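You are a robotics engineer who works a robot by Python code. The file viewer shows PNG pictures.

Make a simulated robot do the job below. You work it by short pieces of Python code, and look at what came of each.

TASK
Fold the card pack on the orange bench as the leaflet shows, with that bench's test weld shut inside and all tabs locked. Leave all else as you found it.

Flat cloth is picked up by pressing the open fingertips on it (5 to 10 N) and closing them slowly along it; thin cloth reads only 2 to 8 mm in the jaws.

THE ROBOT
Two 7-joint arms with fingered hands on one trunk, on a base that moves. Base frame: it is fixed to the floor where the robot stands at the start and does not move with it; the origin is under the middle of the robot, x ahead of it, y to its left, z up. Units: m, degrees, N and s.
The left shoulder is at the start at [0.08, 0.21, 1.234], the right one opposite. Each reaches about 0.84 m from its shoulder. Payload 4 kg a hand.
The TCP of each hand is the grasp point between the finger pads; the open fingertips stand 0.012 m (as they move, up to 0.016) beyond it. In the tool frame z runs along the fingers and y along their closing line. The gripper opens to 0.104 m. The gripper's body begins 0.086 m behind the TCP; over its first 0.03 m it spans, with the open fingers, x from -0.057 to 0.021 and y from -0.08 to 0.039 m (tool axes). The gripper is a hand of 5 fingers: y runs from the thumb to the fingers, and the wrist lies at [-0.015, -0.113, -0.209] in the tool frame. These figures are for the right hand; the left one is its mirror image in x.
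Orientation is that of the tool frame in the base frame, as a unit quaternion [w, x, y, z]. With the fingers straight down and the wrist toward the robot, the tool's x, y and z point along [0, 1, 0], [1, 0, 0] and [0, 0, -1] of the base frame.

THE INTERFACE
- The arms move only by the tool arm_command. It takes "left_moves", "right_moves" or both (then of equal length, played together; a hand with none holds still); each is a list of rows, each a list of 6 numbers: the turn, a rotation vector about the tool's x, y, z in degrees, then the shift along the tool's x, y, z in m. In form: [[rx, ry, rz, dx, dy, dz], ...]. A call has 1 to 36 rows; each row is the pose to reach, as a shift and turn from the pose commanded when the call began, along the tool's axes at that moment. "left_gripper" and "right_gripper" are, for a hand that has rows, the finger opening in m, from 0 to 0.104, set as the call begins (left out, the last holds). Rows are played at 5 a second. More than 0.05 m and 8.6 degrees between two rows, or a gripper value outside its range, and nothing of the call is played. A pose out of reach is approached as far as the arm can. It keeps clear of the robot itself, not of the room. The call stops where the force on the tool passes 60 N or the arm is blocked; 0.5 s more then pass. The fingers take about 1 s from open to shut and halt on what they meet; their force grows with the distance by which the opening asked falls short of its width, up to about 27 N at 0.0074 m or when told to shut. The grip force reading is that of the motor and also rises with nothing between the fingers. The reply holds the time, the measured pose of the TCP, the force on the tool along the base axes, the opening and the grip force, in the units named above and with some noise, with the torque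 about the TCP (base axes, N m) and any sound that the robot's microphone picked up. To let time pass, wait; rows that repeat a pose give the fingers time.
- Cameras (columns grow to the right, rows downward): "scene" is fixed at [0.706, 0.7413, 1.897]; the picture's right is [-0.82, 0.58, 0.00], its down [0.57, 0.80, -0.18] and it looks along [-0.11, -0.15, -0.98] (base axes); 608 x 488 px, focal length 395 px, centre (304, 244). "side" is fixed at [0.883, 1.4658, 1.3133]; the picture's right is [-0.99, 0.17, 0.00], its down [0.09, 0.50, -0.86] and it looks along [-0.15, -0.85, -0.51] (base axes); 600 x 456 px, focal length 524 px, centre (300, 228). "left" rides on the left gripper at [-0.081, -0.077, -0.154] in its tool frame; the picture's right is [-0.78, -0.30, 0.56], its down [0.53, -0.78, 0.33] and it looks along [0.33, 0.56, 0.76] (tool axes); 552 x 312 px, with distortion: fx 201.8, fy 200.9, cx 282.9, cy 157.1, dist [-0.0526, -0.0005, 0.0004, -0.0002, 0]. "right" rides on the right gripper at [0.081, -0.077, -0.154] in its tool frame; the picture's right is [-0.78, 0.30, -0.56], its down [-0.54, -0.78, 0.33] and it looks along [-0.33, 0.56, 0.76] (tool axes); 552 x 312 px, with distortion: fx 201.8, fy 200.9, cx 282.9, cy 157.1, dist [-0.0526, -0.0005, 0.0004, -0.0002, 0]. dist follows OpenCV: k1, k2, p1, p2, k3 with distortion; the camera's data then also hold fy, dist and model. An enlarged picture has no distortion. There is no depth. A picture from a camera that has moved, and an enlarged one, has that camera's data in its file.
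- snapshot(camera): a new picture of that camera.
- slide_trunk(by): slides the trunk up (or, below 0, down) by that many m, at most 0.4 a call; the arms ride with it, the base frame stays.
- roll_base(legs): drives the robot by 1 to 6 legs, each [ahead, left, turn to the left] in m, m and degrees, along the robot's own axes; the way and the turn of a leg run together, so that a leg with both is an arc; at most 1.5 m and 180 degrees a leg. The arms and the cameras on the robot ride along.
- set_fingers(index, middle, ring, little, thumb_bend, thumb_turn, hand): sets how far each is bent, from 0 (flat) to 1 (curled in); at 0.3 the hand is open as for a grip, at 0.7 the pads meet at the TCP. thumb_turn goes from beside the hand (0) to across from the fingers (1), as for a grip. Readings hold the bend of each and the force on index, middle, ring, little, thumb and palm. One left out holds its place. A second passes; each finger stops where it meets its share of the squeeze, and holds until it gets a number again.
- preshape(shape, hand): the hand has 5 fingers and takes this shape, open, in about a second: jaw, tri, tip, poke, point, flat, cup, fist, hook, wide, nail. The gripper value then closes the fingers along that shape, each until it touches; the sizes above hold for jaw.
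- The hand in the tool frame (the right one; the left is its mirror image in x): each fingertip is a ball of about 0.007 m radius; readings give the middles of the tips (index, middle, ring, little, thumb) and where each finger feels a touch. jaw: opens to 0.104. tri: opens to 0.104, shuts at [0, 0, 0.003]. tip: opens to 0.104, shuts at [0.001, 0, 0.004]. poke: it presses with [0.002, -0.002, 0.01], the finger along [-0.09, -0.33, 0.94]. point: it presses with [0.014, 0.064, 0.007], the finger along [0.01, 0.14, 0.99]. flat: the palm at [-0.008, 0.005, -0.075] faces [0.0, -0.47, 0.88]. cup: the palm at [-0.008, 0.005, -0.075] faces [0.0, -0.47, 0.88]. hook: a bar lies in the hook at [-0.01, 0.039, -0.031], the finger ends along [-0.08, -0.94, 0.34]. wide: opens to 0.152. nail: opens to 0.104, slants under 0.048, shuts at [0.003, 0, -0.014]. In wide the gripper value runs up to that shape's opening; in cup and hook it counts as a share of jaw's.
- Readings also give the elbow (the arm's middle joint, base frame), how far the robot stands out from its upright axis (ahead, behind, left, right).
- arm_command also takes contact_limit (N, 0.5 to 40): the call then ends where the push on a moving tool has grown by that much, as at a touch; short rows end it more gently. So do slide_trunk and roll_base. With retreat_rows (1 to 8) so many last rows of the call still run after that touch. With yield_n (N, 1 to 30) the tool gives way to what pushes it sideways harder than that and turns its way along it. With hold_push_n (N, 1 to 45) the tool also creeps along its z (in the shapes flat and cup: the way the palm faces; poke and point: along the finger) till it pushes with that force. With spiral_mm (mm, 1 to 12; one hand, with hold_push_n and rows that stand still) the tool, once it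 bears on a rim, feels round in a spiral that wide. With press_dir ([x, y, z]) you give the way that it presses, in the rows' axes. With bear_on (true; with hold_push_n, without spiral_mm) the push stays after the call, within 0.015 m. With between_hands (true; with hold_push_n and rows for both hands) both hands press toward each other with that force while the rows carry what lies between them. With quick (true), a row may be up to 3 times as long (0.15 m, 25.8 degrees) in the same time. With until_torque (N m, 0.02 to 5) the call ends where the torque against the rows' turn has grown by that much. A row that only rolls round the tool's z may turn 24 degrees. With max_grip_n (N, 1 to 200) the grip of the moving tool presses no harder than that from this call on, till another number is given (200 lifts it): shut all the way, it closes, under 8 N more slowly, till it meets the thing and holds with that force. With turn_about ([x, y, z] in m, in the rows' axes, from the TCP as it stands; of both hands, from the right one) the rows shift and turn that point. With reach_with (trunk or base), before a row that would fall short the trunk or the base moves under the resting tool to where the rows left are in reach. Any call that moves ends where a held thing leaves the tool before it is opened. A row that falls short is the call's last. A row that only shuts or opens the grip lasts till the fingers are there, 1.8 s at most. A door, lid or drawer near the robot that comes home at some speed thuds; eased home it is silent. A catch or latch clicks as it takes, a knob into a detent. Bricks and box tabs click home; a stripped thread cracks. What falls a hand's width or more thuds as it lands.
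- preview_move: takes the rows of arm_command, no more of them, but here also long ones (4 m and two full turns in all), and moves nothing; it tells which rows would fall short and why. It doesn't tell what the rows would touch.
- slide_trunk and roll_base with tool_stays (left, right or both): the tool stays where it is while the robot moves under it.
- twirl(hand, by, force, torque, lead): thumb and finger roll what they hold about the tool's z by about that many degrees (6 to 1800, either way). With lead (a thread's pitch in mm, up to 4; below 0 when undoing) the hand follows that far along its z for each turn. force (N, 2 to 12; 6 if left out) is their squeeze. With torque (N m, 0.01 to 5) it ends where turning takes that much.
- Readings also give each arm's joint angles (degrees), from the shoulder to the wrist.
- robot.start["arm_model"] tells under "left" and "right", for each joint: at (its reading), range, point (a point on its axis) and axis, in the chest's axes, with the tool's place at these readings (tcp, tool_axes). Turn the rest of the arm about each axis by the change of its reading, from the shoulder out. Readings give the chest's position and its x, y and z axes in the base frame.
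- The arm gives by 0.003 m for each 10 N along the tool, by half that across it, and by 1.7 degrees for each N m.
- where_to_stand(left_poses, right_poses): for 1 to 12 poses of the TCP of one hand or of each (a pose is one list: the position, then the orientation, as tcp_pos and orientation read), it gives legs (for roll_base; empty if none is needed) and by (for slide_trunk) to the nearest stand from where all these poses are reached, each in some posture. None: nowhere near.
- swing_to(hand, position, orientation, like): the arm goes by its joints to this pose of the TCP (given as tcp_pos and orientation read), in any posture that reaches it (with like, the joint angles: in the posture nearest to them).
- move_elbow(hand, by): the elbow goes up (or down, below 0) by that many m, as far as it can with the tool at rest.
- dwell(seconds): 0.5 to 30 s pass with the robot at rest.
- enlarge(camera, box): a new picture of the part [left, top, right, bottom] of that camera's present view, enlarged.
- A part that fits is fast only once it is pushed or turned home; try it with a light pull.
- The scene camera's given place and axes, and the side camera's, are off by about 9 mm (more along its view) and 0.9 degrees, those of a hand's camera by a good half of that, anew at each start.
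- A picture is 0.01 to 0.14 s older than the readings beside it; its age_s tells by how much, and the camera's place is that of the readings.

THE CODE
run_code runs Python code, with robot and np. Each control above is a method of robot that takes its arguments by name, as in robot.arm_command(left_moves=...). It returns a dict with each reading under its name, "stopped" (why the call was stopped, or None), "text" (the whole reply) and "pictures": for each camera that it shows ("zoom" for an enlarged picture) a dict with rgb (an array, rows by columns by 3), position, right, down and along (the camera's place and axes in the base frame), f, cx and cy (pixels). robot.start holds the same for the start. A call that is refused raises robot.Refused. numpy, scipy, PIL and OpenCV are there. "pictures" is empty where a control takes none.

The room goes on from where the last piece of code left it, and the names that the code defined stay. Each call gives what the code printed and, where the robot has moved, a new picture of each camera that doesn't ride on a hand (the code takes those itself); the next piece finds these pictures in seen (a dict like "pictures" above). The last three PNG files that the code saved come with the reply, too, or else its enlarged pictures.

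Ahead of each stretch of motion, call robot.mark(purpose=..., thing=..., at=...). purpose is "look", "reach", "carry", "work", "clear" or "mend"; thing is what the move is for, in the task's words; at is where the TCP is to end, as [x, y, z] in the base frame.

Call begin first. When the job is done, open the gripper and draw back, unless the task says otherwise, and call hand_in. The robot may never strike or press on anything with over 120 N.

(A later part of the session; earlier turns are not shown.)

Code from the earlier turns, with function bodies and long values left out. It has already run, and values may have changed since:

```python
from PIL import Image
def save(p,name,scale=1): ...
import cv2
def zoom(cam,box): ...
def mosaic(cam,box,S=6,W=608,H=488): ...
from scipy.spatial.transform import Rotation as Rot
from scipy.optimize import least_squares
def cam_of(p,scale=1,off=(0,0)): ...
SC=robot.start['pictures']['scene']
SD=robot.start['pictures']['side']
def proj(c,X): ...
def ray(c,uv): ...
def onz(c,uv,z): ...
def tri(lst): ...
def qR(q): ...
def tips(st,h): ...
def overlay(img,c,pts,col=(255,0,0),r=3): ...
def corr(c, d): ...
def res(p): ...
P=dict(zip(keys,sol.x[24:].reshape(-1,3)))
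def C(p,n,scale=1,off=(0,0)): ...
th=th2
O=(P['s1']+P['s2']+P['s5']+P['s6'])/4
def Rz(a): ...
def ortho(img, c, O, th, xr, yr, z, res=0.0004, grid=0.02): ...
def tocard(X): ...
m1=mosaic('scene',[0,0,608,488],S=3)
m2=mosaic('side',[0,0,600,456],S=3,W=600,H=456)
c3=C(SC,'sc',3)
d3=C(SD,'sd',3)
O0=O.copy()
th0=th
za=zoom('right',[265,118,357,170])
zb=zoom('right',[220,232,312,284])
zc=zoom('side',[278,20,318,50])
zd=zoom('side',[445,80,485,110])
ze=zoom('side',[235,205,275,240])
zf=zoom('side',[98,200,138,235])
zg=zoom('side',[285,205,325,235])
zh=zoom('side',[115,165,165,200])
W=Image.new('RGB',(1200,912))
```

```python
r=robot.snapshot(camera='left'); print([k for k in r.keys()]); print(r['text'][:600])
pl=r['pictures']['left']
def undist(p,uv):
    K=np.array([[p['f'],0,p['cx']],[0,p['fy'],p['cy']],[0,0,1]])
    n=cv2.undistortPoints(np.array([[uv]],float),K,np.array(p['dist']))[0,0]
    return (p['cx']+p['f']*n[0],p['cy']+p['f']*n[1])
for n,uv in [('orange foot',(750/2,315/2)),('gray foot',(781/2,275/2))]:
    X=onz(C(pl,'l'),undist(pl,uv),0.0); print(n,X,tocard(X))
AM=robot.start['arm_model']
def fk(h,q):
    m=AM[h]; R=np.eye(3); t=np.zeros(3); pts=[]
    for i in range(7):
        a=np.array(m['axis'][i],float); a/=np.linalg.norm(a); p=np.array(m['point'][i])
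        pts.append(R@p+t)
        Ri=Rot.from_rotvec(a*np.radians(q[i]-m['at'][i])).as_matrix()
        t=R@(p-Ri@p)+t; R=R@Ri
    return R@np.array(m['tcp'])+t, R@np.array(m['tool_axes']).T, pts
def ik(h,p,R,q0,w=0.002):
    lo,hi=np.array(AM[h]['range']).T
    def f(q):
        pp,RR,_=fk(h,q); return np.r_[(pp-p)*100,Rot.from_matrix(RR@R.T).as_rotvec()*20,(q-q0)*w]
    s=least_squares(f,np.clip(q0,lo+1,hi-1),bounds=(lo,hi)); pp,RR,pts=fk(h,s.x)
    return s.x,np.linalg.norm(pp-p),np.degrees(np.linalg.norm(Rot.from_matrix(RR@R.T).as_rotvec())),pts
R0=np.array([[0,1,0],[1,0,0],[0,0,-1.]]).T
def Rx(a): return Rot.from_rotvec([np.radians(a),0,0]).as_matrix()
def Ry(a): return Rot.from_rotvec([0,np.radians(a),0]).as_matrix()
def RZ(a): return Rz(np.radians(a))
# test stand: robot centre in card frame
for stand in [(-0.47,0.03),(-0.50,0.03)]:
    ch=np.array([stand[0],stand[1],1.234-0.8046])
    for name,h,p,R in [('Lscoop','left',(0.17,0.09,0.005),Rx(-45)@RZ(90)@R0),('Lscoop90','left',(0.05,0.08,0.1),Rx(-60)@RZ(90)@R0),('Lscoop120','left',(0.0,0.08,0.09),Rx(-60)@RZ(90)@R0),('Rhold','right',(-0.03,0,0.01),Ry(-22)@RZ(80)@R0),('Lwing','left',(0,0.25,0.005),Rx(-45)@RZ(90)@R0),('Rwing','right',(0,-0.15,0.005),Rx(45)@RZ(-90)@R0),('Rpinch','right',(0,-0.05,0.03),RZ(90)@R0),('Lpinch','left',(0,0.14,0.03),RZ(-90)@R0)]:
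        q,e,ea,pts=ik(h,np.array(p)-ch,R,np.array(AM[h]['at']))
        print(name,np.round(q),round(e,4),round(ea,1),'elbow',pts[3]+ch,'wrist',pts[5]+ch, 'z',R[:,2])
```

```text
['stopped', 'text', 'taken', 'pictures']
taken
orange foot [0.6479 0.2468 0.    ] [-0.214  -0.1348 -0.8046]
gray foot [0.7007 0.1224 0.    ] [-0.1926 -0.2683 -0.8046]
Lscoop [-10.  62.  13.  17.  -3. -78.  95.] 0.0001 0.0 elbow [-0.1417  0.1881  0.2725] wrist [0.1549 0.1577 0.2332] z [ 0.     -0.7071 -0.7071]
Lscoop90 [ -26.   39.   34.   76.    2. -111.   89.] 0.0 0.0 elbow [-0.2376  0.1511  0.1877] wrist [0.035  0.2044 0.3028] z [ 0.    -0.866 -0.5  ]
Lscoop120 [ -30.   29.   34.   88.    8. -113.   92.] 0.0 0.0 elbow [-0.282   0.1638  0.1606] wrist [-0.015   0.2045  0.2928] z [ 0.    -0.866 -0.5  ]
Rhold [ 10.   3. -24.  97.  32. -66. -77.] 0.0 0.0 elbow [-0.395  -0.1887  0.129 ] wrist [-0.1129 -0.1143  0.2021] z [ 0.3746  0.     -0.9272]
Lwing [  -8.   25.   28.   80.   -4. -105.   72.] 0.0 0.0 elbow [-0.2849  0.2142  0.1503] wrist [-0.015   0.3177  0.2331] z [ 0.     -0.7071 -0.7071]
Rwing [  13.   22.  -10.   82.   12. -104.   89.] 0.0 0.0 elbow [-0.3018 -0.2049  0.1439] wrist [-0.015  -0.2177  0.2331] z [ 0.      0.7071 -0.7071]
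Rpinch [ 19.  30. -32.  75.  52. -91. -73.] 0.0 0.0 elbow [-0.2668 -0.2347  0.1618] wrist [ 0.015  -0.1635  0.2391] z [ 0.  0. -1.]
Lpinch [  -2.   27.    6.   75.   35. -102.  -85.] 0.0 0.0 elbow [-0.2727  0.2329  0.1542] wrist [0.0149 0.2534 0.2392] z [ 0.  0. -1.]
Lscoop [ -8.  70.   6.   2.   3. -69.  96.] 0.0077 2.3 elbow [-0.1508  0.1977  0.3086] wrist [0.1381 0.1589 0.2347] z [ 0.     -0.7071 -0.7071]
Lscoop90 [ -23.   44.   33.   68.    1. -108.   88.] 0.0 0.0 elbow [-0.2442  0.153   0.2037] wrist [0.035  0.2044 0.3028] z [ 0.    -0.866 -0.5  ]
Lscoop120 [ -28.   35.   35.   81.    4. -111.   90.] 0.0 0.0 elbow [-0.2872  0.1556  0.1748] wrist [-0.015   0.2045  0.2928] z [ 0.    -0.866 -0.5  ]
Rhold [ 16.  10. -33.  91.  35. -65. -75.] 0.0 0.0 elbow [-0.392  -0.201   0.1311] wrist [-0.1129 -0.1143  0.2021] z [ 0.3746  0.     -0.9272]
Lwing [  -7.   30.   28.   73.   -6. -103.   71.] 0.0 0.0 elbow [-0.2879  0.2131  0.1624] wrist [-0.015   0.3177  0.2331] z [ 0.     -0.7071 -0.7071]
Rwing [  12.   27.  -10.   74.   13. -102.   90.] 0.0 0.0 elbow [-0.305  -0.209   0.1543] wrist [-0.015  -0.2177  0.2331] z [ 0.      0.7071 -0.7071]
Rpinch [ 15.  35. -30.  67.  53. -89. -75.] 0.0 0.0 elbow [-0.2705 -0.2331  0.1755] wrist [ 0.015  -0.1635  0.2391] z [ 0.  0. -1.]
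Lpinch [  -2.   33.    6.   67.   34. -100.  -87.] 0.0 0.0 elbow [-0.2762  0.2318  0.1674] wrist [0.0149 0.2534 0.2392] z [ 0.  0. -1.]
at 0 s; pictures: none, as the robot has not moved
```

```python
from scipy.interpolate import CubicSpline, PchipInterpolator
from scipy.spatial.transform import Slerp, RotationSpline
S={'st':robot.start}
BX={'O':O0.copy(),'th':th0}   # box frame: base centre on the card's top
def Wp(p): return BX['O']+Rz(BX['th'])@np.asarray(p,float)
def WR(R): return Rz(BX['th'])@R
def Bp(p): return (np.asarray(p,float)-BX['O'])@Rz(BX['th'])
def Bv(v): return np.asarray(v,float)@Rz(BX['th'])
def meas(h): return np.array(S['st'][h+'_tcp_pos'],float),qR(S['st'][h+'_orientation'])
cmd={h:meas(h) for h in('left','right')}
def upd(r):
    s=dict(S['st']); s.update({k:v for k,v in r.items() if k!='pictures'}); S['st']=s; return r
def resync(*hs):
    for h in hs or ('left','right'): cmd[h]=meas(h)
def show(hs=('left','right')):
    s=S['st']; print('t',s['time'],'stopped:',s['stopped'], '| sound:' ,s.get('sound'))
    for h in hs:
        p,R=meas(h); print(h,'tcp(mm)',np.round(Bp(p)*1000,1),'err',np.round(Bv(p-cmd[h][0])*1000,1),'ang',round(np.degrees(Rot.from_matrix(R@cmd[h][1].T).magnitude()),1),'F',np.round(Bv(s[h+'_ft_force']),1),'w',s[h+'_grip_width'],'ff',s[h+'_finger forces'])
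        print('   tips',np.round(Bp(tips(s,h))*1000,1).tolist()); print('   q',s[h+'_joint angles'],'elbow',np.round(Bp(s[h+'_elbow']),3))
def torows(h,poses):
    p0,Rc=cmd[h]; return [list(map(float,np.r_[np.degrees(Rot.from_matrix(Rc.T@R).as_rotvec()),Rc.T@(p-p0)])) for p,R in poses]
def dense(h,wps,start=None):
    wps=[start or cmd[h]]+list(wps)
    ps=np.array([w[0] for w in wps]); Rs=Rot.from_matrix([w[1] for w in wps])
    d=np.maximum(np.linalg.norm(np.diff(ps,axis=0),axis=1)/0.05,np.degrees((Rs[:-1].inv()*Rs[1:]).magnitude())/8.6)+1e-6
    s=np.r_[0,np.cumsum(d)]
    return s[-1],PchipInterpolator(s/s[-1],ps),Slerp(s/s[-1],Rs)
def ease(n):
    if n<=2: return np.arange(1,n+1)/n
    v=np.minimum(1,np.minimum(np.arange(n)+1,n-np.arange(n))/ (3 if n>7 else 2)); u=np.cumsum(v); return u/u[-1]
def plan(L=None,R=None,sp=0.7,n=None):
    T={h:dense(h,w) for h,w in(('left',L),('right',R)) if w}
    if n is None: n=int(np.ceil(max(t[0] for t in T.values())/sp))+2
    u=np.clip(ease(n),0,1)
    return {h:[(t[1](x),t[2](x).as_matrix()) for x in u] for h,t in T.items()}
def play(pl,**kw):
    a={h+'_moves':torows(h,ps) for h,ps in pl.items()}
    r=upd(robot.arm_command(**a,**kw))
    for h,ps in pl.items(): cmd[h]=ps[-1]
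    if r['stopped'] or any(k in kw for k in('hold_push_n','yield_n')): resync(*pl.keys())
    txt=[l for l in r['text'].split('\n') if not l.startswith(('left_','right_','chest','trunk','robot x','stands','time'))]
    if txt: print('TXT',txt)
    return r
def prev(pl):
    r=robot.preview_move(**{h+'_moves':torows(h,ps) for h,ps in pl.items()}); print(r['text'])
def B(p,R): return (Wp(np.array(p,float)/1000),WR(R))
def mark(purpose,thing,p): robot.mark(purpose=purpose,thing=thing,at=[float(x) for x in p])
RLs=Rx(-45)@RZ(90)@R0; RRh=Ry(-22)@RZ(80)@R0
pl=plan(L=[(np.array([0.56,0.13,0.945]),RLs)],R=[(np.array([0.425,-0.095,0.925]),RRh)],sp=0.8)
print(len(pl['left'])); prev(pl)
```

```text
17
every row is in reach
left fingertips at the last pose, as now bent (base frame): [[0.565, 0.169, 0.904], [0.548, 0.169, 0.903], [0.531, 0.172, 0.905], [0.516, 0.184, 0.92], [0.558, 0.087, 0.988]]
right fingertips at the last pose, as now bent (base frame): [[0.428, -0.037, 0.924], [0.445, -0.039, 0.93], [0.459, -0.042, 0.94], [0.465, -0.047, 0.963], [0.415, -0.154, 0.92]]
at 0 s; pictures: scene, side
```

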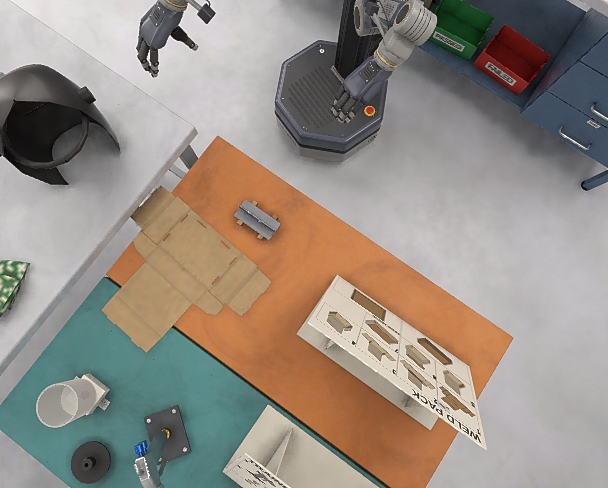

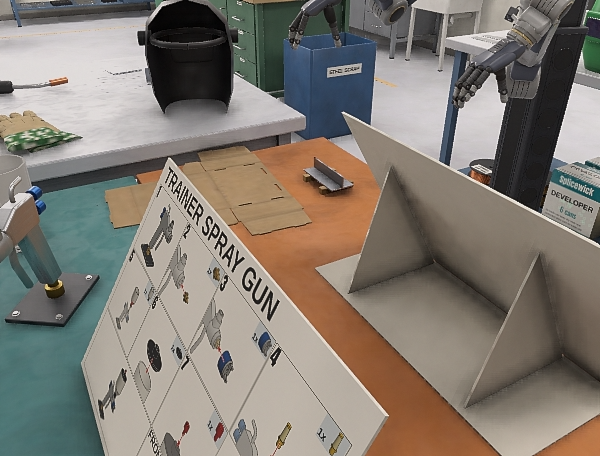

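```python
mark('reach','card pack',Wp([0.085,0.18,0.14]))
upd(robot.preshape(shape='nail',hand='left'))
r=play(pl,left_gripper=0.045,right_gripper=0.085); show()
print(S['st']['left_fingertips'],S['st']['left_bend'],S['st']['right_fingertips'])
goal=Wp([-0.475,0.05,0])[:2]; x,y,hd=S['st']['robot x, y, heading']
dv=Rz(-np.radians(hd))[:2,:2]@(goal-[x,y]); a=th0-np.radians(hd)
d1=0.4*dv; k=(a/2)/np.sin(a/2); l1=Rz(-a/2)[:2,:2]@d1*k; l2=Rz(-a)[:2,:2]@(dv-d1)
legs=[[float(l1[0]),float(l1[1]),float(np.degrees(a))],[float(l2[0]),float(l2[1]),0.0]]; print(legs)
r=upd(robot.roll_base(legs=legs)); resync(); print(r['text']); show()
x,y,hd=S['st']['robot x, y, heading']; print(Bp([x,y,0]),hd)
```

```text
TXT ["left joints allow a turn about the tool's z of: [210.0, -60.0]", "right joints allow a turn about the tool's z of: [50.0, -160.0]"]
t 5.6 stopped: None | sound: None
left tcp(mm) [-328.1 -227.7  143. ] err [-0.8 -0.6  2.6] ang 0.4 F [0.1 0.5 0.2] w 0.0438 ff [0.0, 0.1, 0.0, 0.0, 0.1, 0.1]
   tips [[-319.7, -198.3, 132.3], [-329.6, -195.7, 178.8], [-344.0, -189.2, 186.9], [-354.1, -182.2, 192.2], [-330.4, -240.5, 174.8]]
   q [-33.0, 63.4, 62.3, 71.2, -47.5, -107.6, 64.8] elbow [-0.606 -0.24   0.285]
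right tcp(mm) [-514.4 -412.8  120.7] err [-1.9  0.3  0.3] ang 0.3 F [-0.3  0.1  0.2] w 0.0843 ff [0.0, 0.0, 0.0, 0.0, 0.0, 0.0]
   tips [[-498.3, -364.7, 118.8], [-484.2, -372.4, 124.8], [-472.8, -377.4, 134.2], [-464.2, -380.8, 155.0], [-533.1, -459.3, 114.3]]
   q [53.4, 13.8, -59.5, 116.3, 43.6, -86.2, -66.7] elbow [-0.866 -0.506  0.133]
[[-0.001, 0.0292, -0.0139], [0.0091, -0.0034, -0.0471], [0.0246, -0.0071, -0.0549], [0.0361, -0.0078, -0.0617], [-0.001, -0.0316, -0.0136]] [0.61, 0.93, 0.95, 0.96, 0.4, 1.0] [[0.0056, 0.0503, 0.0035], [-0.0114, 0.0491, 0.0038], [-0.0265, 0.0496, -0.0003], [-0.0428, 0.0513, -0.0161], [0.0002, -0.0504, 0.003]]
[[0.1571850087902372, 0.128217505889648, 13.806736420219051], [0.2565630774850865, 0.16219951437616137, 0.0]]
time: 9.5
left_tcp_pos: [0.864, 0.6268, 0.9464]
left_orientation: [0.047, -0.108, 0.919, -0.377]
left_ft_force: [0.3, 0.2, 0.4]
left_torque: [-0.01, 0.02, -0.01]
left_grip_width: 0.0438
left_grasp_force: 0.2
left_shape: nail
left_bend: [0.61, 0.93, 0.95, 0.96, 0.4, 1.0]
left_finger forces: [0.1, 0.1, 0.0, 0.0, 0.0, 0.1]
left_fingertips: [[-0.001, 0.0292, -0.0139], [0.0091, -0.0034, -0.0471], [0.0246, -0.0071, -0.0549], [0.0361, -0.0078, -0.0617], [-0.001, -0.0316, -0.0136]]
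left_joint angles: [-32.9, 63.4, 62.3, 71.3, -47.5, -107.6, 64.7]
left_elbow: [0.6225, 0.4885, 1.0886]
right_tcp_pos: [0.786, 0.3761, 0.926]
right_orientation: [0.188, -0.034, 0.981, 0.041]
right_ft_force: [-0.4, -0.3, 0.5]
right_torque: [-0.03, -0.02, 0.01]
right_grip_width: 0.0843
right_grasp_force: 0.1
right_shape: jaw
right_bend: [0.37, 0.37, 0.37, 0.37, 0.38, 0.98]
right_finger forces: [0.0, 0.0, 0.0, 0.0, 0.0, 0.0]
right_fingertips: [[0.0056, 0.0503, 0.0035], [-0.0114, 0.0491, 0.0038], [-0.0265, 0.0496, -0.0003], [-0.0428, 0.0513, -0.0161], [0.0002, -0.0504, 0.003]]
right_joint angles: [53.4, 13.9, -59.5, 116.3, 43.5, -86.4, -66.6]
right_elbow: [0.5172, 0.1291, 0.942]
trunk travel left (down, up): [-0.609, 0.231]
robot x, y, heading: [0.3526, 0.3688, 13.9]
stands out: [0.59, 0.27, 0.299, 0.326]
chest position: [0.355, 0.3666, 1.2345]
chest axes: [[0.9711, 0.2386, -0.0025], [-0.2386, 0.9711, 0.0004], [0.0025, 0.0002, 1.0]]
t 9.5 stopped: None | sound: None
left tcp(mm) [ 87.1 182.1 141.8] err [0. 0. 0.] ang 0.0 F [0.3 0.1 0.4] w 0.0438 ff [0.1, 0.1, 0.0, 0.0, 0.0, 0.1]
   tips [[88.4, 212.6, 131.1], [78.1, 212.8, 177.6], [62.5, 215.8, 185.7], [51.0, 220.1, 191.0], [87.9, 169.2, 173.6]]
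   q [-32.9, 63.4, 62.3, 71.3, -47.5, -107.6, 64.7] elbow [-0.181  0.106  0.284]
right tcp(mm) [-48.8 -42.5 121.4] err [0. 0. 0.] ang 0.0 F [-0.5 -0.2  0.5] w 0.0843 ff [0.0, 0.0, 0.0, 0.0, 0.0, 0.0]
   tips [[-44.6, 8.0, 119.4], [-29.2, 3.9, 125.4], [-16.9, 1.7, 134.8], [-7.7, 0.6, 155.6], [-55.9, -92.1, 115.1]]
   q [53.4, 13.9, -59.5, 116.3, 43.5, -86.4, -66.6] elbow [-0.369 -0.218  0.137]
[-0.4713  0.0546 -0.8046] 13.9
at 9 s; pictures: scene, side
```

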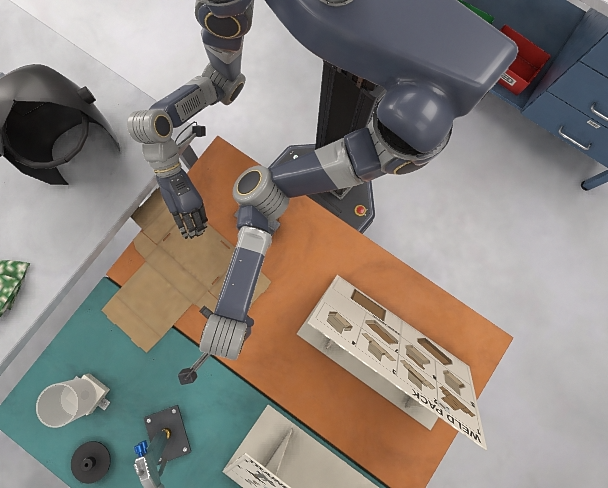

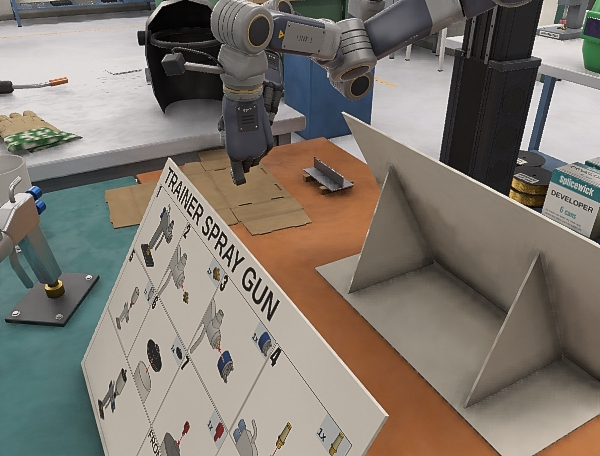

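```python
def snap(cam): return robot.snapshot(camera=cam)['pictures'][cam]
def panel(imgs,name,cols=2,scale=1):
    ims=[Image.fromarray(np.asarray(i['rgb'])) if isinstance(i,dict) else (Image.fromarray(i) if isinstance(i,np.ndarray) else i) for i in imgs]
    w=max(i.width for i in ims); rows=[ims[i:i+cols] for i in range(0,len(ims),cols)]
    hs=[max(i.height for i in r) for r in rows]
    W=Image.new('RGB',(w*min(cols,len(ims)),sum(hs))); y=0
    for r_,h in zip(rows,hs):
        for j,i in enumerate(r_): W.paste(i,(j*w,y))
        y+=h
    if scale!=1: W=W.resize((int(W.width*scale),int(W.height*scale)),Image.LANCZOS)
    W.save(name)
KEY={'scene':'sc','side':'sd','left':'l','right':'r'}
SZ={'scene':(608,488),'side':(600,456),'left':(552,312),'right':(552,312)}
def pix(cam,Xw,p=None):
    p=p or snap(cam); c=C(p,KEY[cam]); q=(np.asarray(Xw)-c['pos'])@c['R'].T; x,y=q[0]/q[2],q[1]/q[2]
    if 'dist' in p: r2=x*x+y*y; k=1+p['dist'][0]*r2+p['dist'][1]*r2*r2; x*=k;y*=k
    return np.array([p['cx']+p['f']*x,p['cy']+p['f']*y])
def zat(cam,pmm,mag):
    u,v=pix(cam,Wp(np.array(pmm,float)/1000)); W,H=SZ[cam]; w,h=W/mag,H/mag
    x0=np.clip(u-w/2,0,W-w); y0=np.clip(v-h/2,0,H-h); z=zoom(cam,[x0,y0,x0+w,y0+h]); z['cam']=C(z,KEY[cam]); return z
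pl_=snap('left'); pr_=snap('right')
a=zat('left',[88,212,131],5); b=zat('side',[88,205,150],6)
panel([pl_,pr_,a,b],'v.png',scale=1.6)
```

```text
at 9 s; pictures: v.png
```

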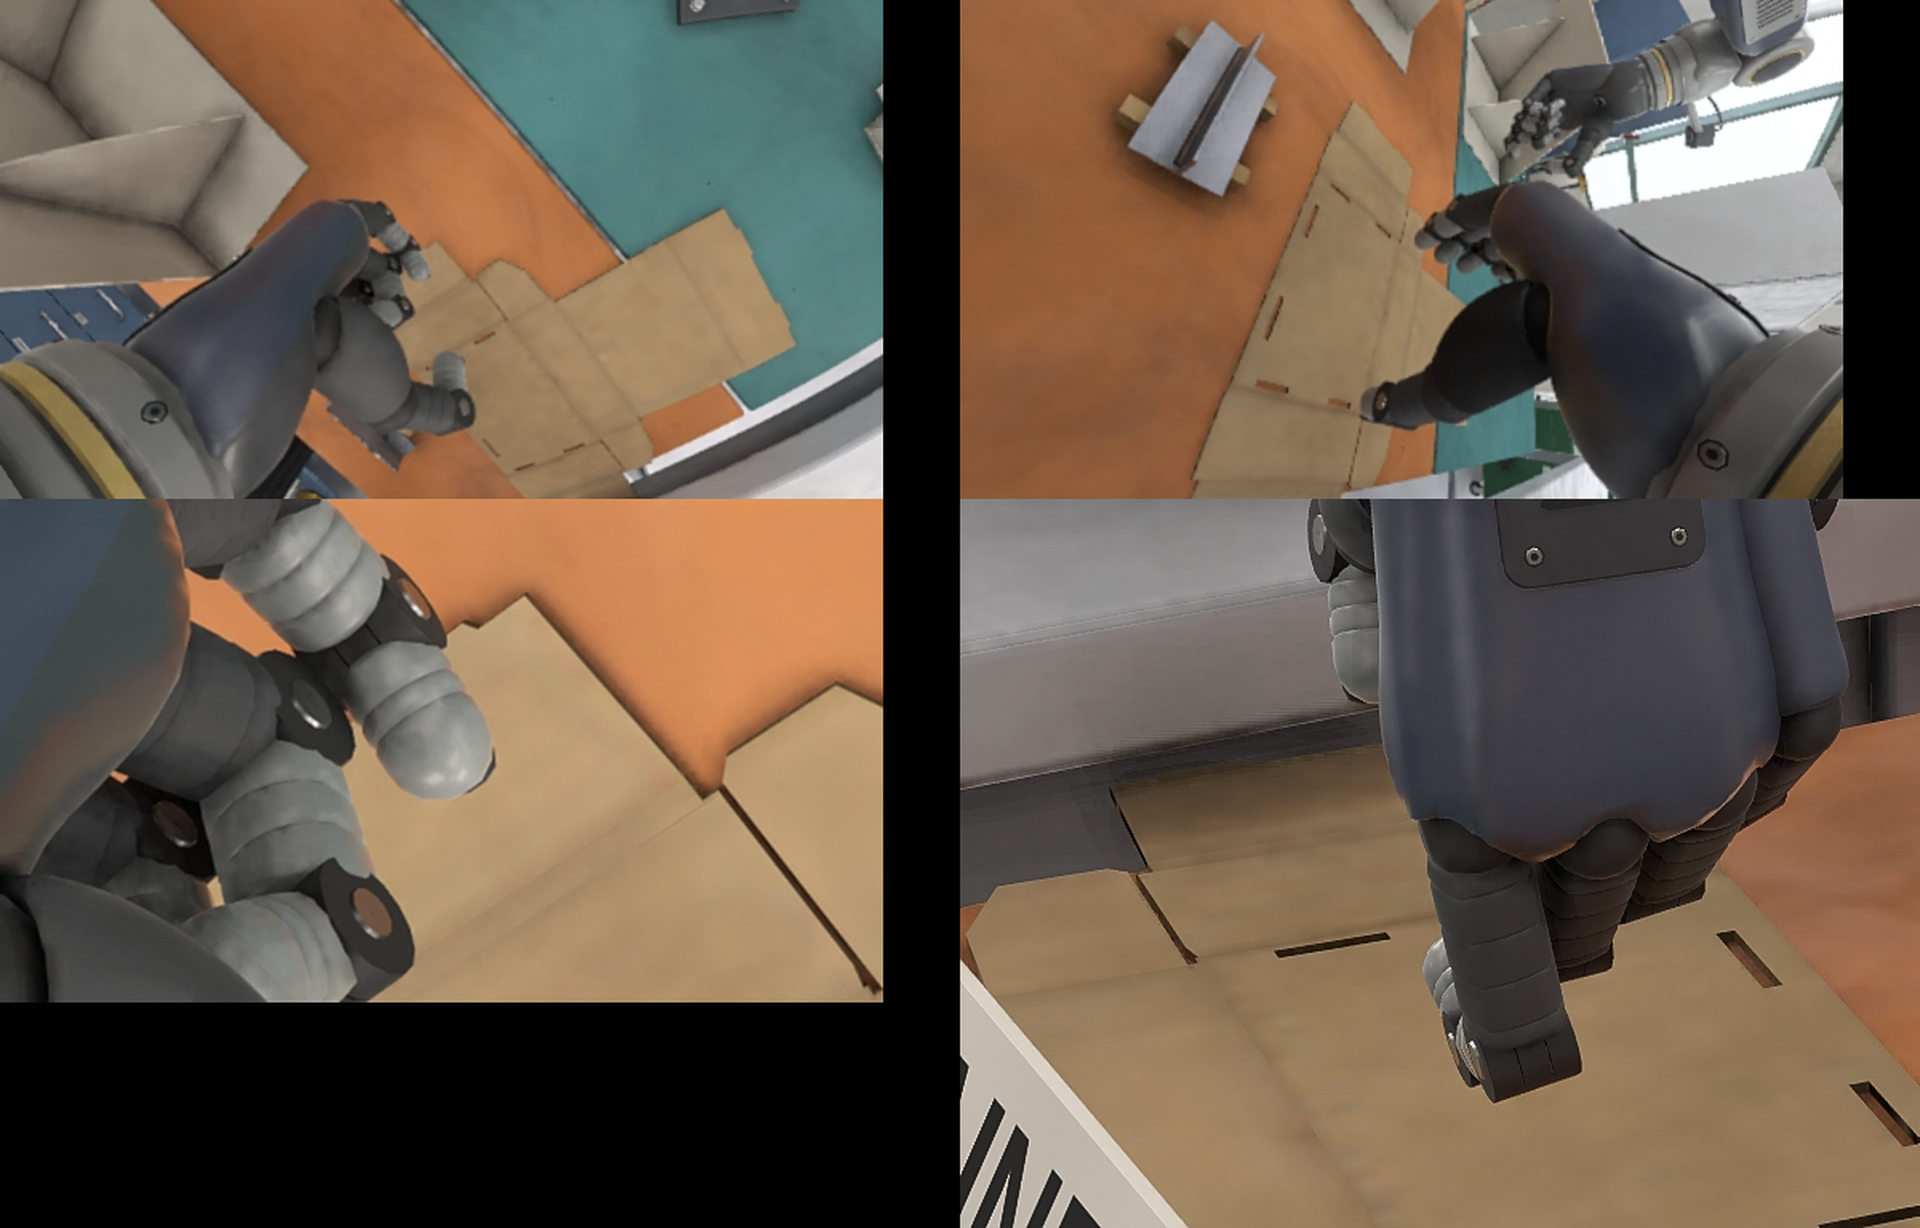

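```python
a=zat('right',[88,215,150],5); b=zat('left',[88,225,135],3.5); c_=zat('side',[88,225,135],12); d_=zat('left',[88,165,180],3.5)
TLn=tips(S['st'],'left')
panel([overlay(np.asarray(z['rgb']),z['cam'],TLn) for z in (a,b,d_,c_)],'v.png',scale=1.6)
```

```text
at 9 s; pictures: v.png
```

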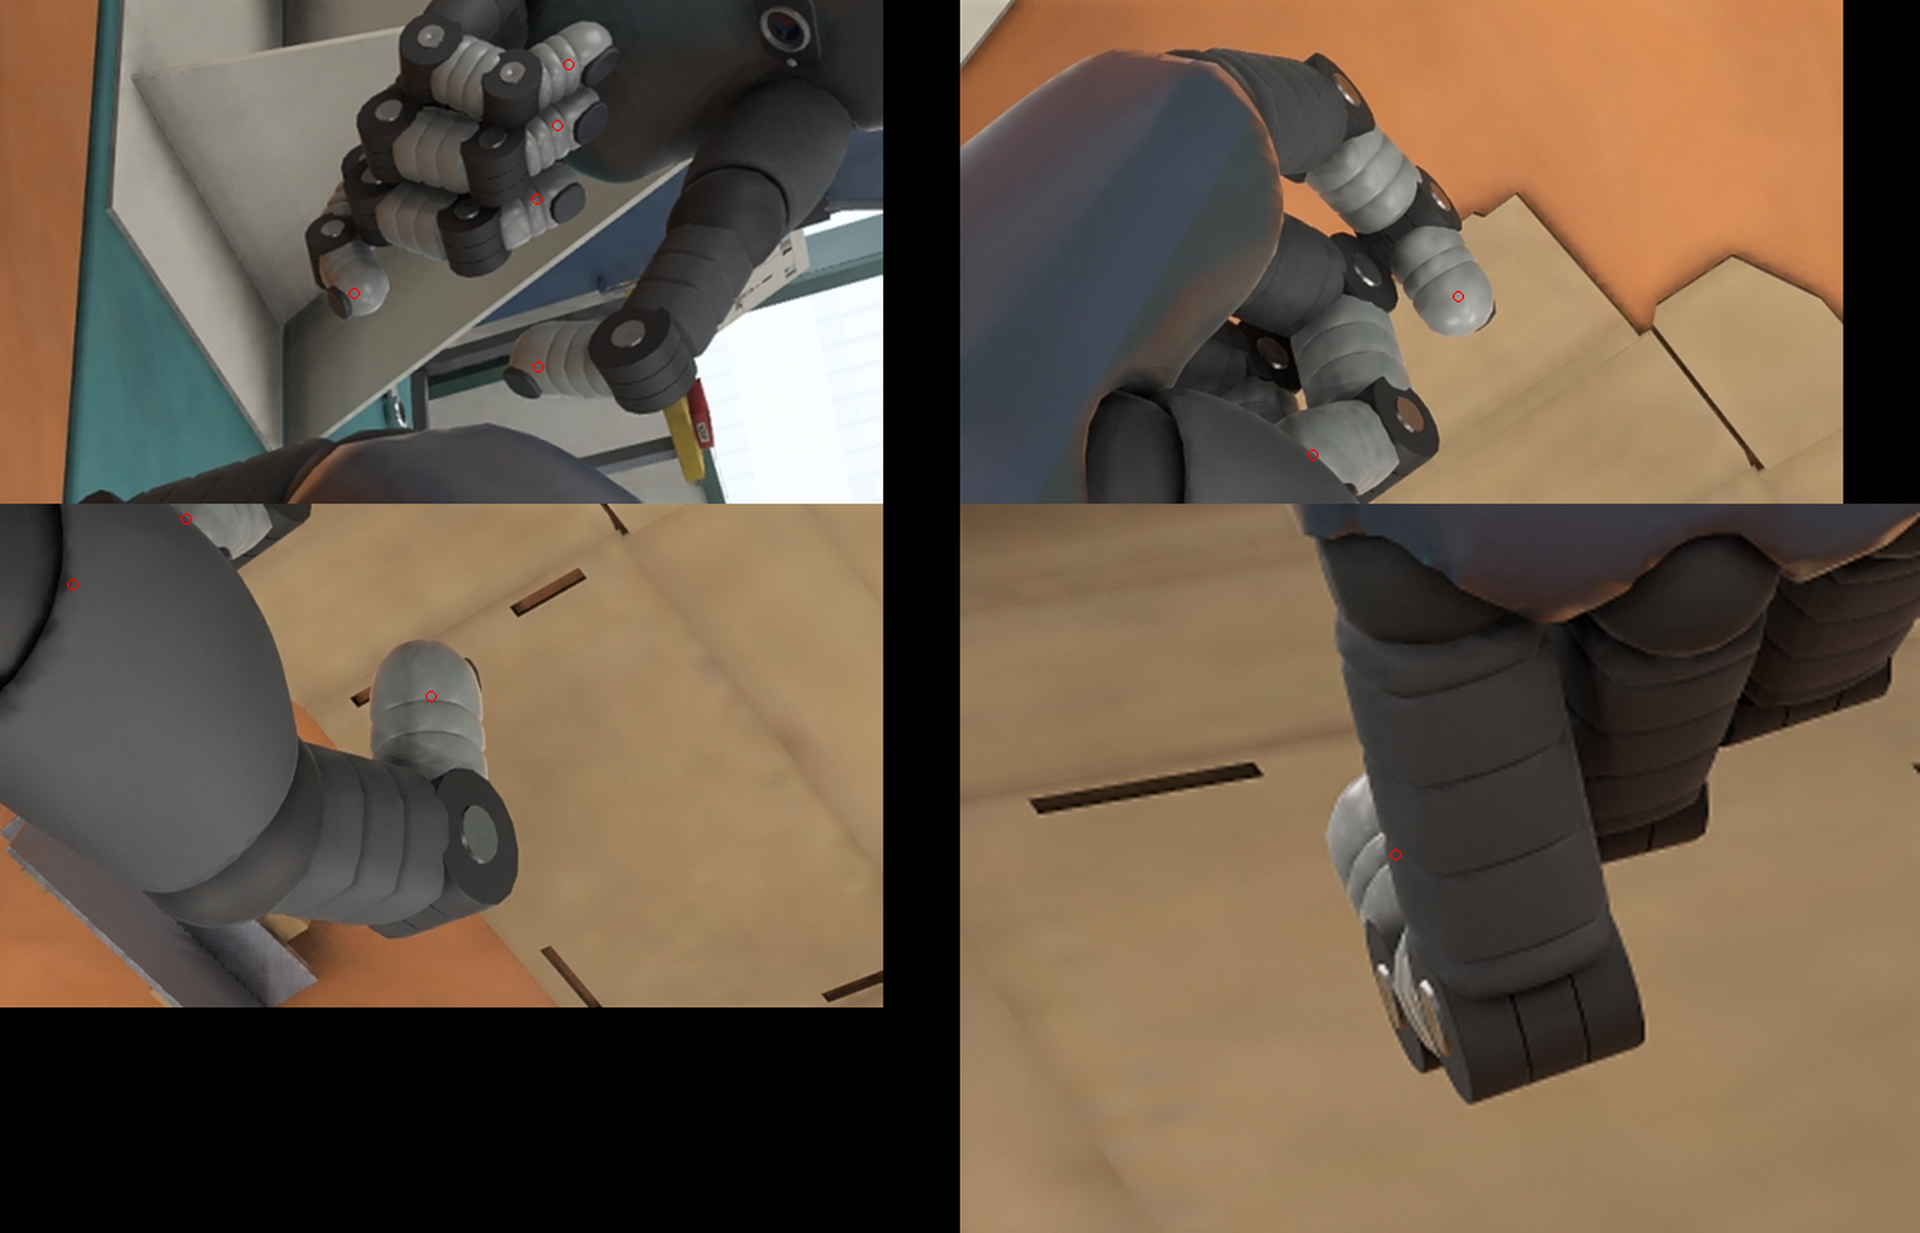

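```python
pL,RL=meas('left')
def tool(X,h='left'):
    p,R=meas(h); return (X-p)@R*1000
k=1.6
for n,l in dict(PIP=[(b['cam'],((1349-960)/k,90/k)),(c_['cam'],((1432-960)/k,(1015-504)/k))],DIP=[(b['cam'],((1437-960)/k,197/k)),(c_['cam'],((1388-960)/k,(995-504)/k))],
   ball=[(b['cam'],((1455-960)/k,298/k)),(a['cam'],(356/k,288/k))],thball=[(d_['cam'],(426/k,(692-504)/k)),(a['cam'],(542/k,360/k))]).items():
    X=tri(l); print(n,tool(X),Bp(X)*1000,[proj(c,X)-uv for c,uv in l])
def onplane(c,uv,p0,n):
    d=ray(c,uv); return c['pos']+d*((p0-c['pos'])@n)/(d@n)
for n,c,uv,x in [('DIP far hub',a['cam'],(333/k,229/k),0.006),('nail c',a['cam'],(339/k,302/k),-0.001),('nail end',a['cam'],(346/k,317/k),-0.001),('nail root',a['cam'],(331/k,287/k),-0.001),('thIP',a['cam'],(628/k,333/k),0.008),('thIPnear',d_['cam'],(479/k,(833-504)/k),-0.009),('thnail end',a['cam'],(505/k,372/k),-0.001),('thnail root',a['cam'],(539/k,391/k),-0.001),('PIPn',b['cam'],((1349-960)/k,90/k),-0.009),('DIPn',b['cam'],((1437-960)/k,197/k),-0.008)]:
    print(n,tool(onplane(c,uv,pL+RL@[x,0,0],RL[:,0])))
# check the calibration against the slots
for cam,p in(('left',pl_),('right',pr_)):
    print(cam,[np.round(pix(cam,P[s],p)*1.6) for s in['s1','s2','s3','s4','s5','s6','E','F','C','D']])
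```

```text
PIP [ -9.94    54.8349 -44.0415] [ 97.5701 251.9831 134.6114] [array([-1.5517,  1.0623]), array([-3.1804,  1.8436])]
DIP [ -7.0917  44.465  -21.4808] [ 94.6091 228.7712 125.8324] [array([-0.3867,  0.2699]), array([-0.8326,  0.4731])]
ball [ -0.3403  29.2597 -14.7513] [ 87.7242 213.2698 131.6956] [array([-1.3133, -0.0938]), array([-0.0193,  0.9361])]
thball [ -1.112  -30.9611 -15.2575] [ 87.9991 170.7759 174.3756] [array([-1.072 , -0.1866]), array([0.0806, 0.7142])]
DIP far hub [  6.      44.919  -24.5464]
nail c [ -1.      31.2345 -10.2302]
nail end [-1.     25.4348 -7.154 ]
nail root [ -1.      37.4345 -13.2709]
thIP [  8.     -50.1416 -23.1383]
thIPnear [ -9.     -53.408  -25.3753]
thnail end [ -1.     -25.4411  -9.3995]
thnail root [ -1.     -36.5562  -8.2144]
PIPn [ -9.      57.3667 -41.8323]
DIPn [ -8.     43.296 -22.773]
left [array([526., 470.]), array([576., 451.]), array([492., 451.]), array([449., 401.]), array([437., 366.]), array([486., 339.]), array([800., 348.]), array([726., 209.]), array([358., 301.]), array([438., 242.])]
right [array([317., 389.]), array([383., 405.]), array([318., 318.]), array([354., 222.]), array([383., 194.]), array([425., 231.]), array([508., 427.]), array([517., 316.]), array([394., 102.]), array([453., 171.])]
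at 9 s; pictures: none, as the robot has not moved
```

```python
def tipl(h,i): return np.array(S['st'][h+'_fingertips'][i])*1000
def at(tip,p,R): return B(np.array(p,float)-R@np.array(tip,float),R)
def level(R,a,b):
    d=R@(a-b); t=np.array([d[0],d[1],0]); ax=np.cross(d,t); ang=np.arctan2(np.linalg.norm(ax),d@t)
    return Rot.from_rotvec(ax/np.linalg.norm(ax)*ang).as_matrix()@R
RRh=level(Ry(-22)@RZ(80)@R0,tipl('right',0),tipl('right',4))
RLs=Rx(-58)@RZ(90)@R0
pl=plan(L=[at([-5,22,4],[150,140,70],RLs),at([-5,22,4],[165,112,22],RLs)],R=[at(tipl('right',0),[-22,18,60],RRh),at(tipl('right',0),[-22,18,13],RRh)],sp=0.45)
print(len(pl['left'])); prev(pl)
```

```text
9
every row is in reach
left fingertips at the last pose, as now bent (base frame): [[0.948, 0.595, 0.83], [0.936, 0.602, 0.877], [0.919, 0.604, 0.884], [0.906, 0.606, 0.888], [0.956, 0.564, 0.882]]
right fingertips at the last pose, as now bent (base frame): [[0.798, 0.44, 0.817], [0.814, 0.44, 0.823], [0.827, 0.442, 0.833], [0.836, 0.443, 0.853], [0.811, 0.34, 0.817]]
at 9 s; pictures: scene, side
```

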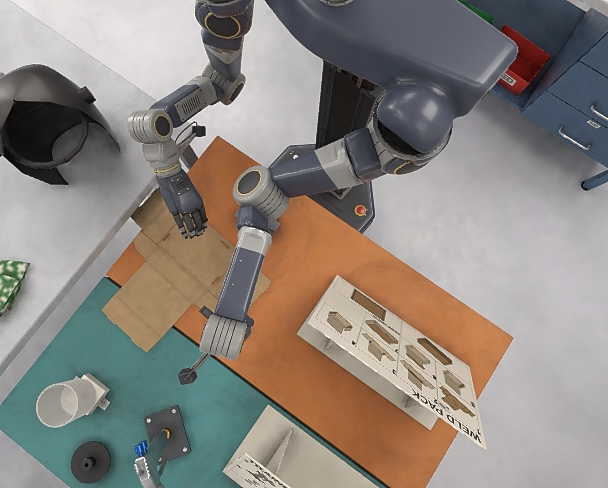

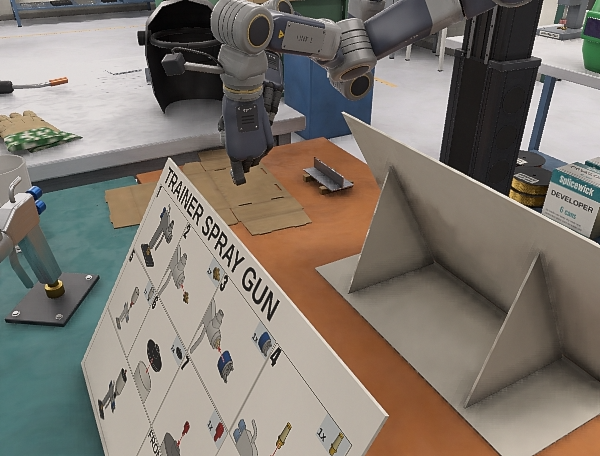

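```python
mark('reach','card pack',pl['left'][-1][0])
upd(robot.preshape(shape='tip',hand='left'))
r=play(pl,left_gripper=0.03); show()
print(S['st']['left_fingertips'],S['st']['left_bend'])
def press(h,n,dirB=(0,0,-1),rows=6,**kw):
    d=cmd[h][1].T@(Rz(BX['th'])@np.array(dirB,float)); d=d/np.linalg.norm(d)
    return play({h:[cmd[h]]*rows},hold_push_n=n,press_dir=[float(x) for x in d],**kw)
a=zat('right',[165,112,25],5); b=zat('left',[165,112,25],3); c_=zat('side',[165,112,35],6); d_=snap('right')
panel([a,b,d_,c_],'v.png',scale=1.6)
```

```text
TXT ["left joints allow a turn about the tool's z of: [130.0, -10.0]", "right joints allow a turn about the tool's z of: [50.0, -210.0]"]
t 13.0 stopped: None | sound: None
left tcp(mm) [158.7 103.3  43.9] err [-1.3 -0.5  1.1] ang 0.1 F [ 0.1 -0.   0.8] w 0.0319 ff [0.1, 0.0, 0.0, 0.0, 0.0, 0.1]
   tips [[159.6, 112.0, 22.6], [149.6, 141.4, 71.7], [134.1, 146.1, 79.0], [122.1, 150.5, 83.1], [158.0, 88.6, 61.9]]
   q [-20.4, 64.7, 68.1, 32.9, -37.6, -84.2, 76.7] elbow [-0.145  0.15   0.295]
right tcp(mm) [-26.5 -32.3  16.4] err [-0.2  0.1 -0.7] ang 0.1 F [ 0.4 -0.3 -0.3] w 0.0843 ff [0.0, 0.0, 0.0, 0.1, 0.0, 0.0]
   tips [[-22.2, 18.1, 12.3], [-6.8, 14.2, 18.3], [5.6, 12.4, 27.8], [14.9, 12.1, 48.5], [-33.7, -82.1, 12.2]]
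   q [53.6, 5.0, -60.8, 100.2, 36.3, -72.5, -81.3] elbow [-0.398 -0.182  0.131]
[[-0.0009, 0.0226, 0.0039], [0.0091, -0.0034, -0.0471], [0.0246, -0.0071, -0.0549], [0.0367, -0.0082, -0.0608], [0.0007, -0.0231, 0.0029]] [0.58, 0.93, 0.95, 0.96, 0.58, 1.0]
at 13 s; pictures: scene, side, v.png
```

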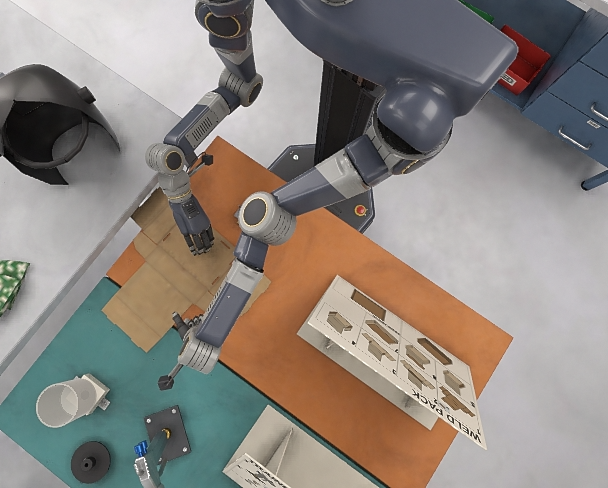

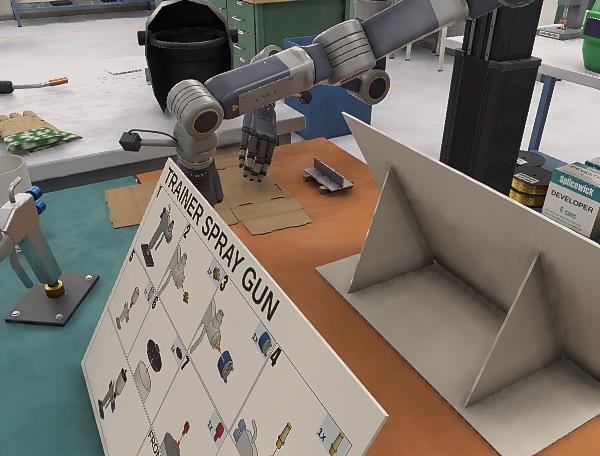

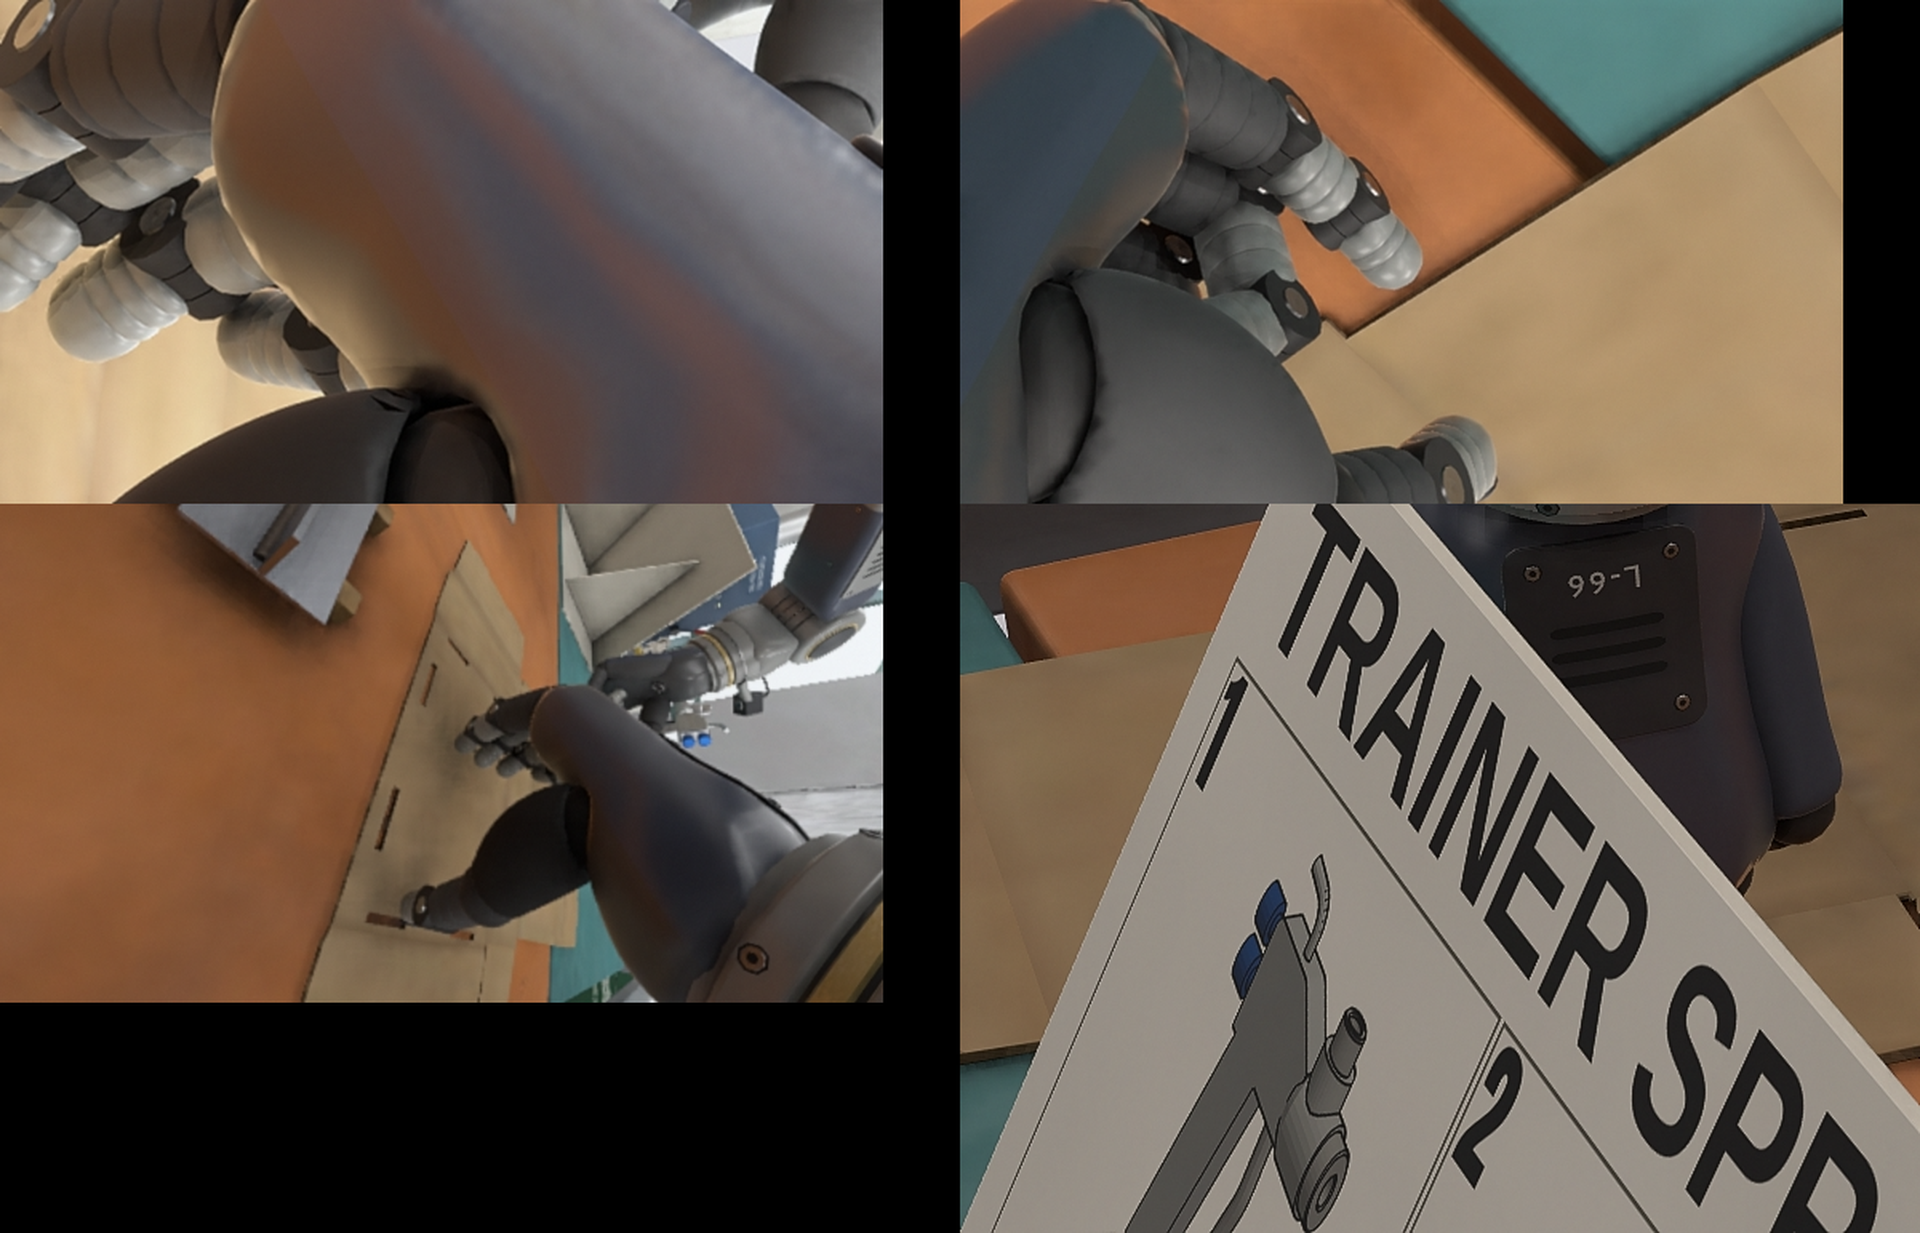

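```python
pL,RL=meas('left')
for n,uv,x in [('PIP',((1297-960)/1.6,110/1.6),-0.0095),('DIP',((1370-960)/1.6,185/1.6),-0.008),('ball',((1391-960)/1.6,260/1.6),-0.001),('thIP',((1453-960)/1.6,483/1.6),-0.009)]:
    X=onplane(b['cam'],uv,pL+RL@[x,0,0],RL[:,0]); print(n,tool(X),Bp(X)*1000)
mark('work','card pack',cmd['right'][0]-[0,0,0.006])
r=play({'right':[(cmd['right'][0]-[0,0,0.002*i],cmd['right'][1]) for i in range(1,7)]},contact_limit=4); show(['right'])
r=press('right',18,rows=6,bear_on=True); show(['right'])
```

```text
PIP [ -9.5     42.8192 -26.9165] [168.1707 148.8037  21.8158]
DIP [-8.     33.3009 -5.2297] [166.6571 125.3703  18.388 ]
ball [-1.     21.8458  5.9545] [159.6558 109.8165  22.1785]
thIP [ -9.     -32.3513 -12.4784] [167.7222  96.7027  77.8926]
TXT ["right joints allow a turn about the tool's z of: [50.0, -210.0]", "stopped in row 6 (right hand): the force on the tool changed by as much as was asked; the commanded pose now lies on the row's line, as far along as the tool got"]
t 14.7 stopped: stopped in row 6 (right hand): the force on the tool changed by as much as was asked; the commanded pose now lies on the row's line, as far along as the tool got | sound: None
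right tcp(mm) [-26.3 -33.8  10.4] err [0. 0. 0.] ang 0.0 F [0.8 0.4 0.6] w 0.0846 ff [0.4, 0.0, 0.0, 0.0, 0.0, 0.0]
   tips [[-22.0, 16.6, 6.4], [-6.5, 12.7, 12.4], [5.9, 10.9, 21.8], [15.2, 10.5, 42.6], [-33.5, -83.6, 6.1]]
   q [53.6, 4.5, -60.6, 99.2, 36.3, -71.7, -82.4] elbow [-0.399 -0.179  0.126]
TXT ["right joints allow a turn about the tool's z of: [50.0, -210.0]"]
t 16.2 stopped: None | sound: None
right tcp(mm) [-27.1 -33.    9.9] err [0. 0. 0.] ang 0.0 F [-3.  -1.6 17.9] w 0.0862 ff [12.6, 0.1, 0.0, 0.0, 6.0, 0.1]
   tips [[-22.6, 17.5, 6.7], [-7.2, 13.4, 12.8], [5.0, 11.5, 22.4], [14.1, 10.8, 43.3], [-33.4, -83.7, 5.6]]
   q [54.2, 3.8, -60.0, 98.6, 37.3, -71.0, -84.2] elbow [-0.402 -0.178  0.128]
at 16 s; pictures: scene, side
```

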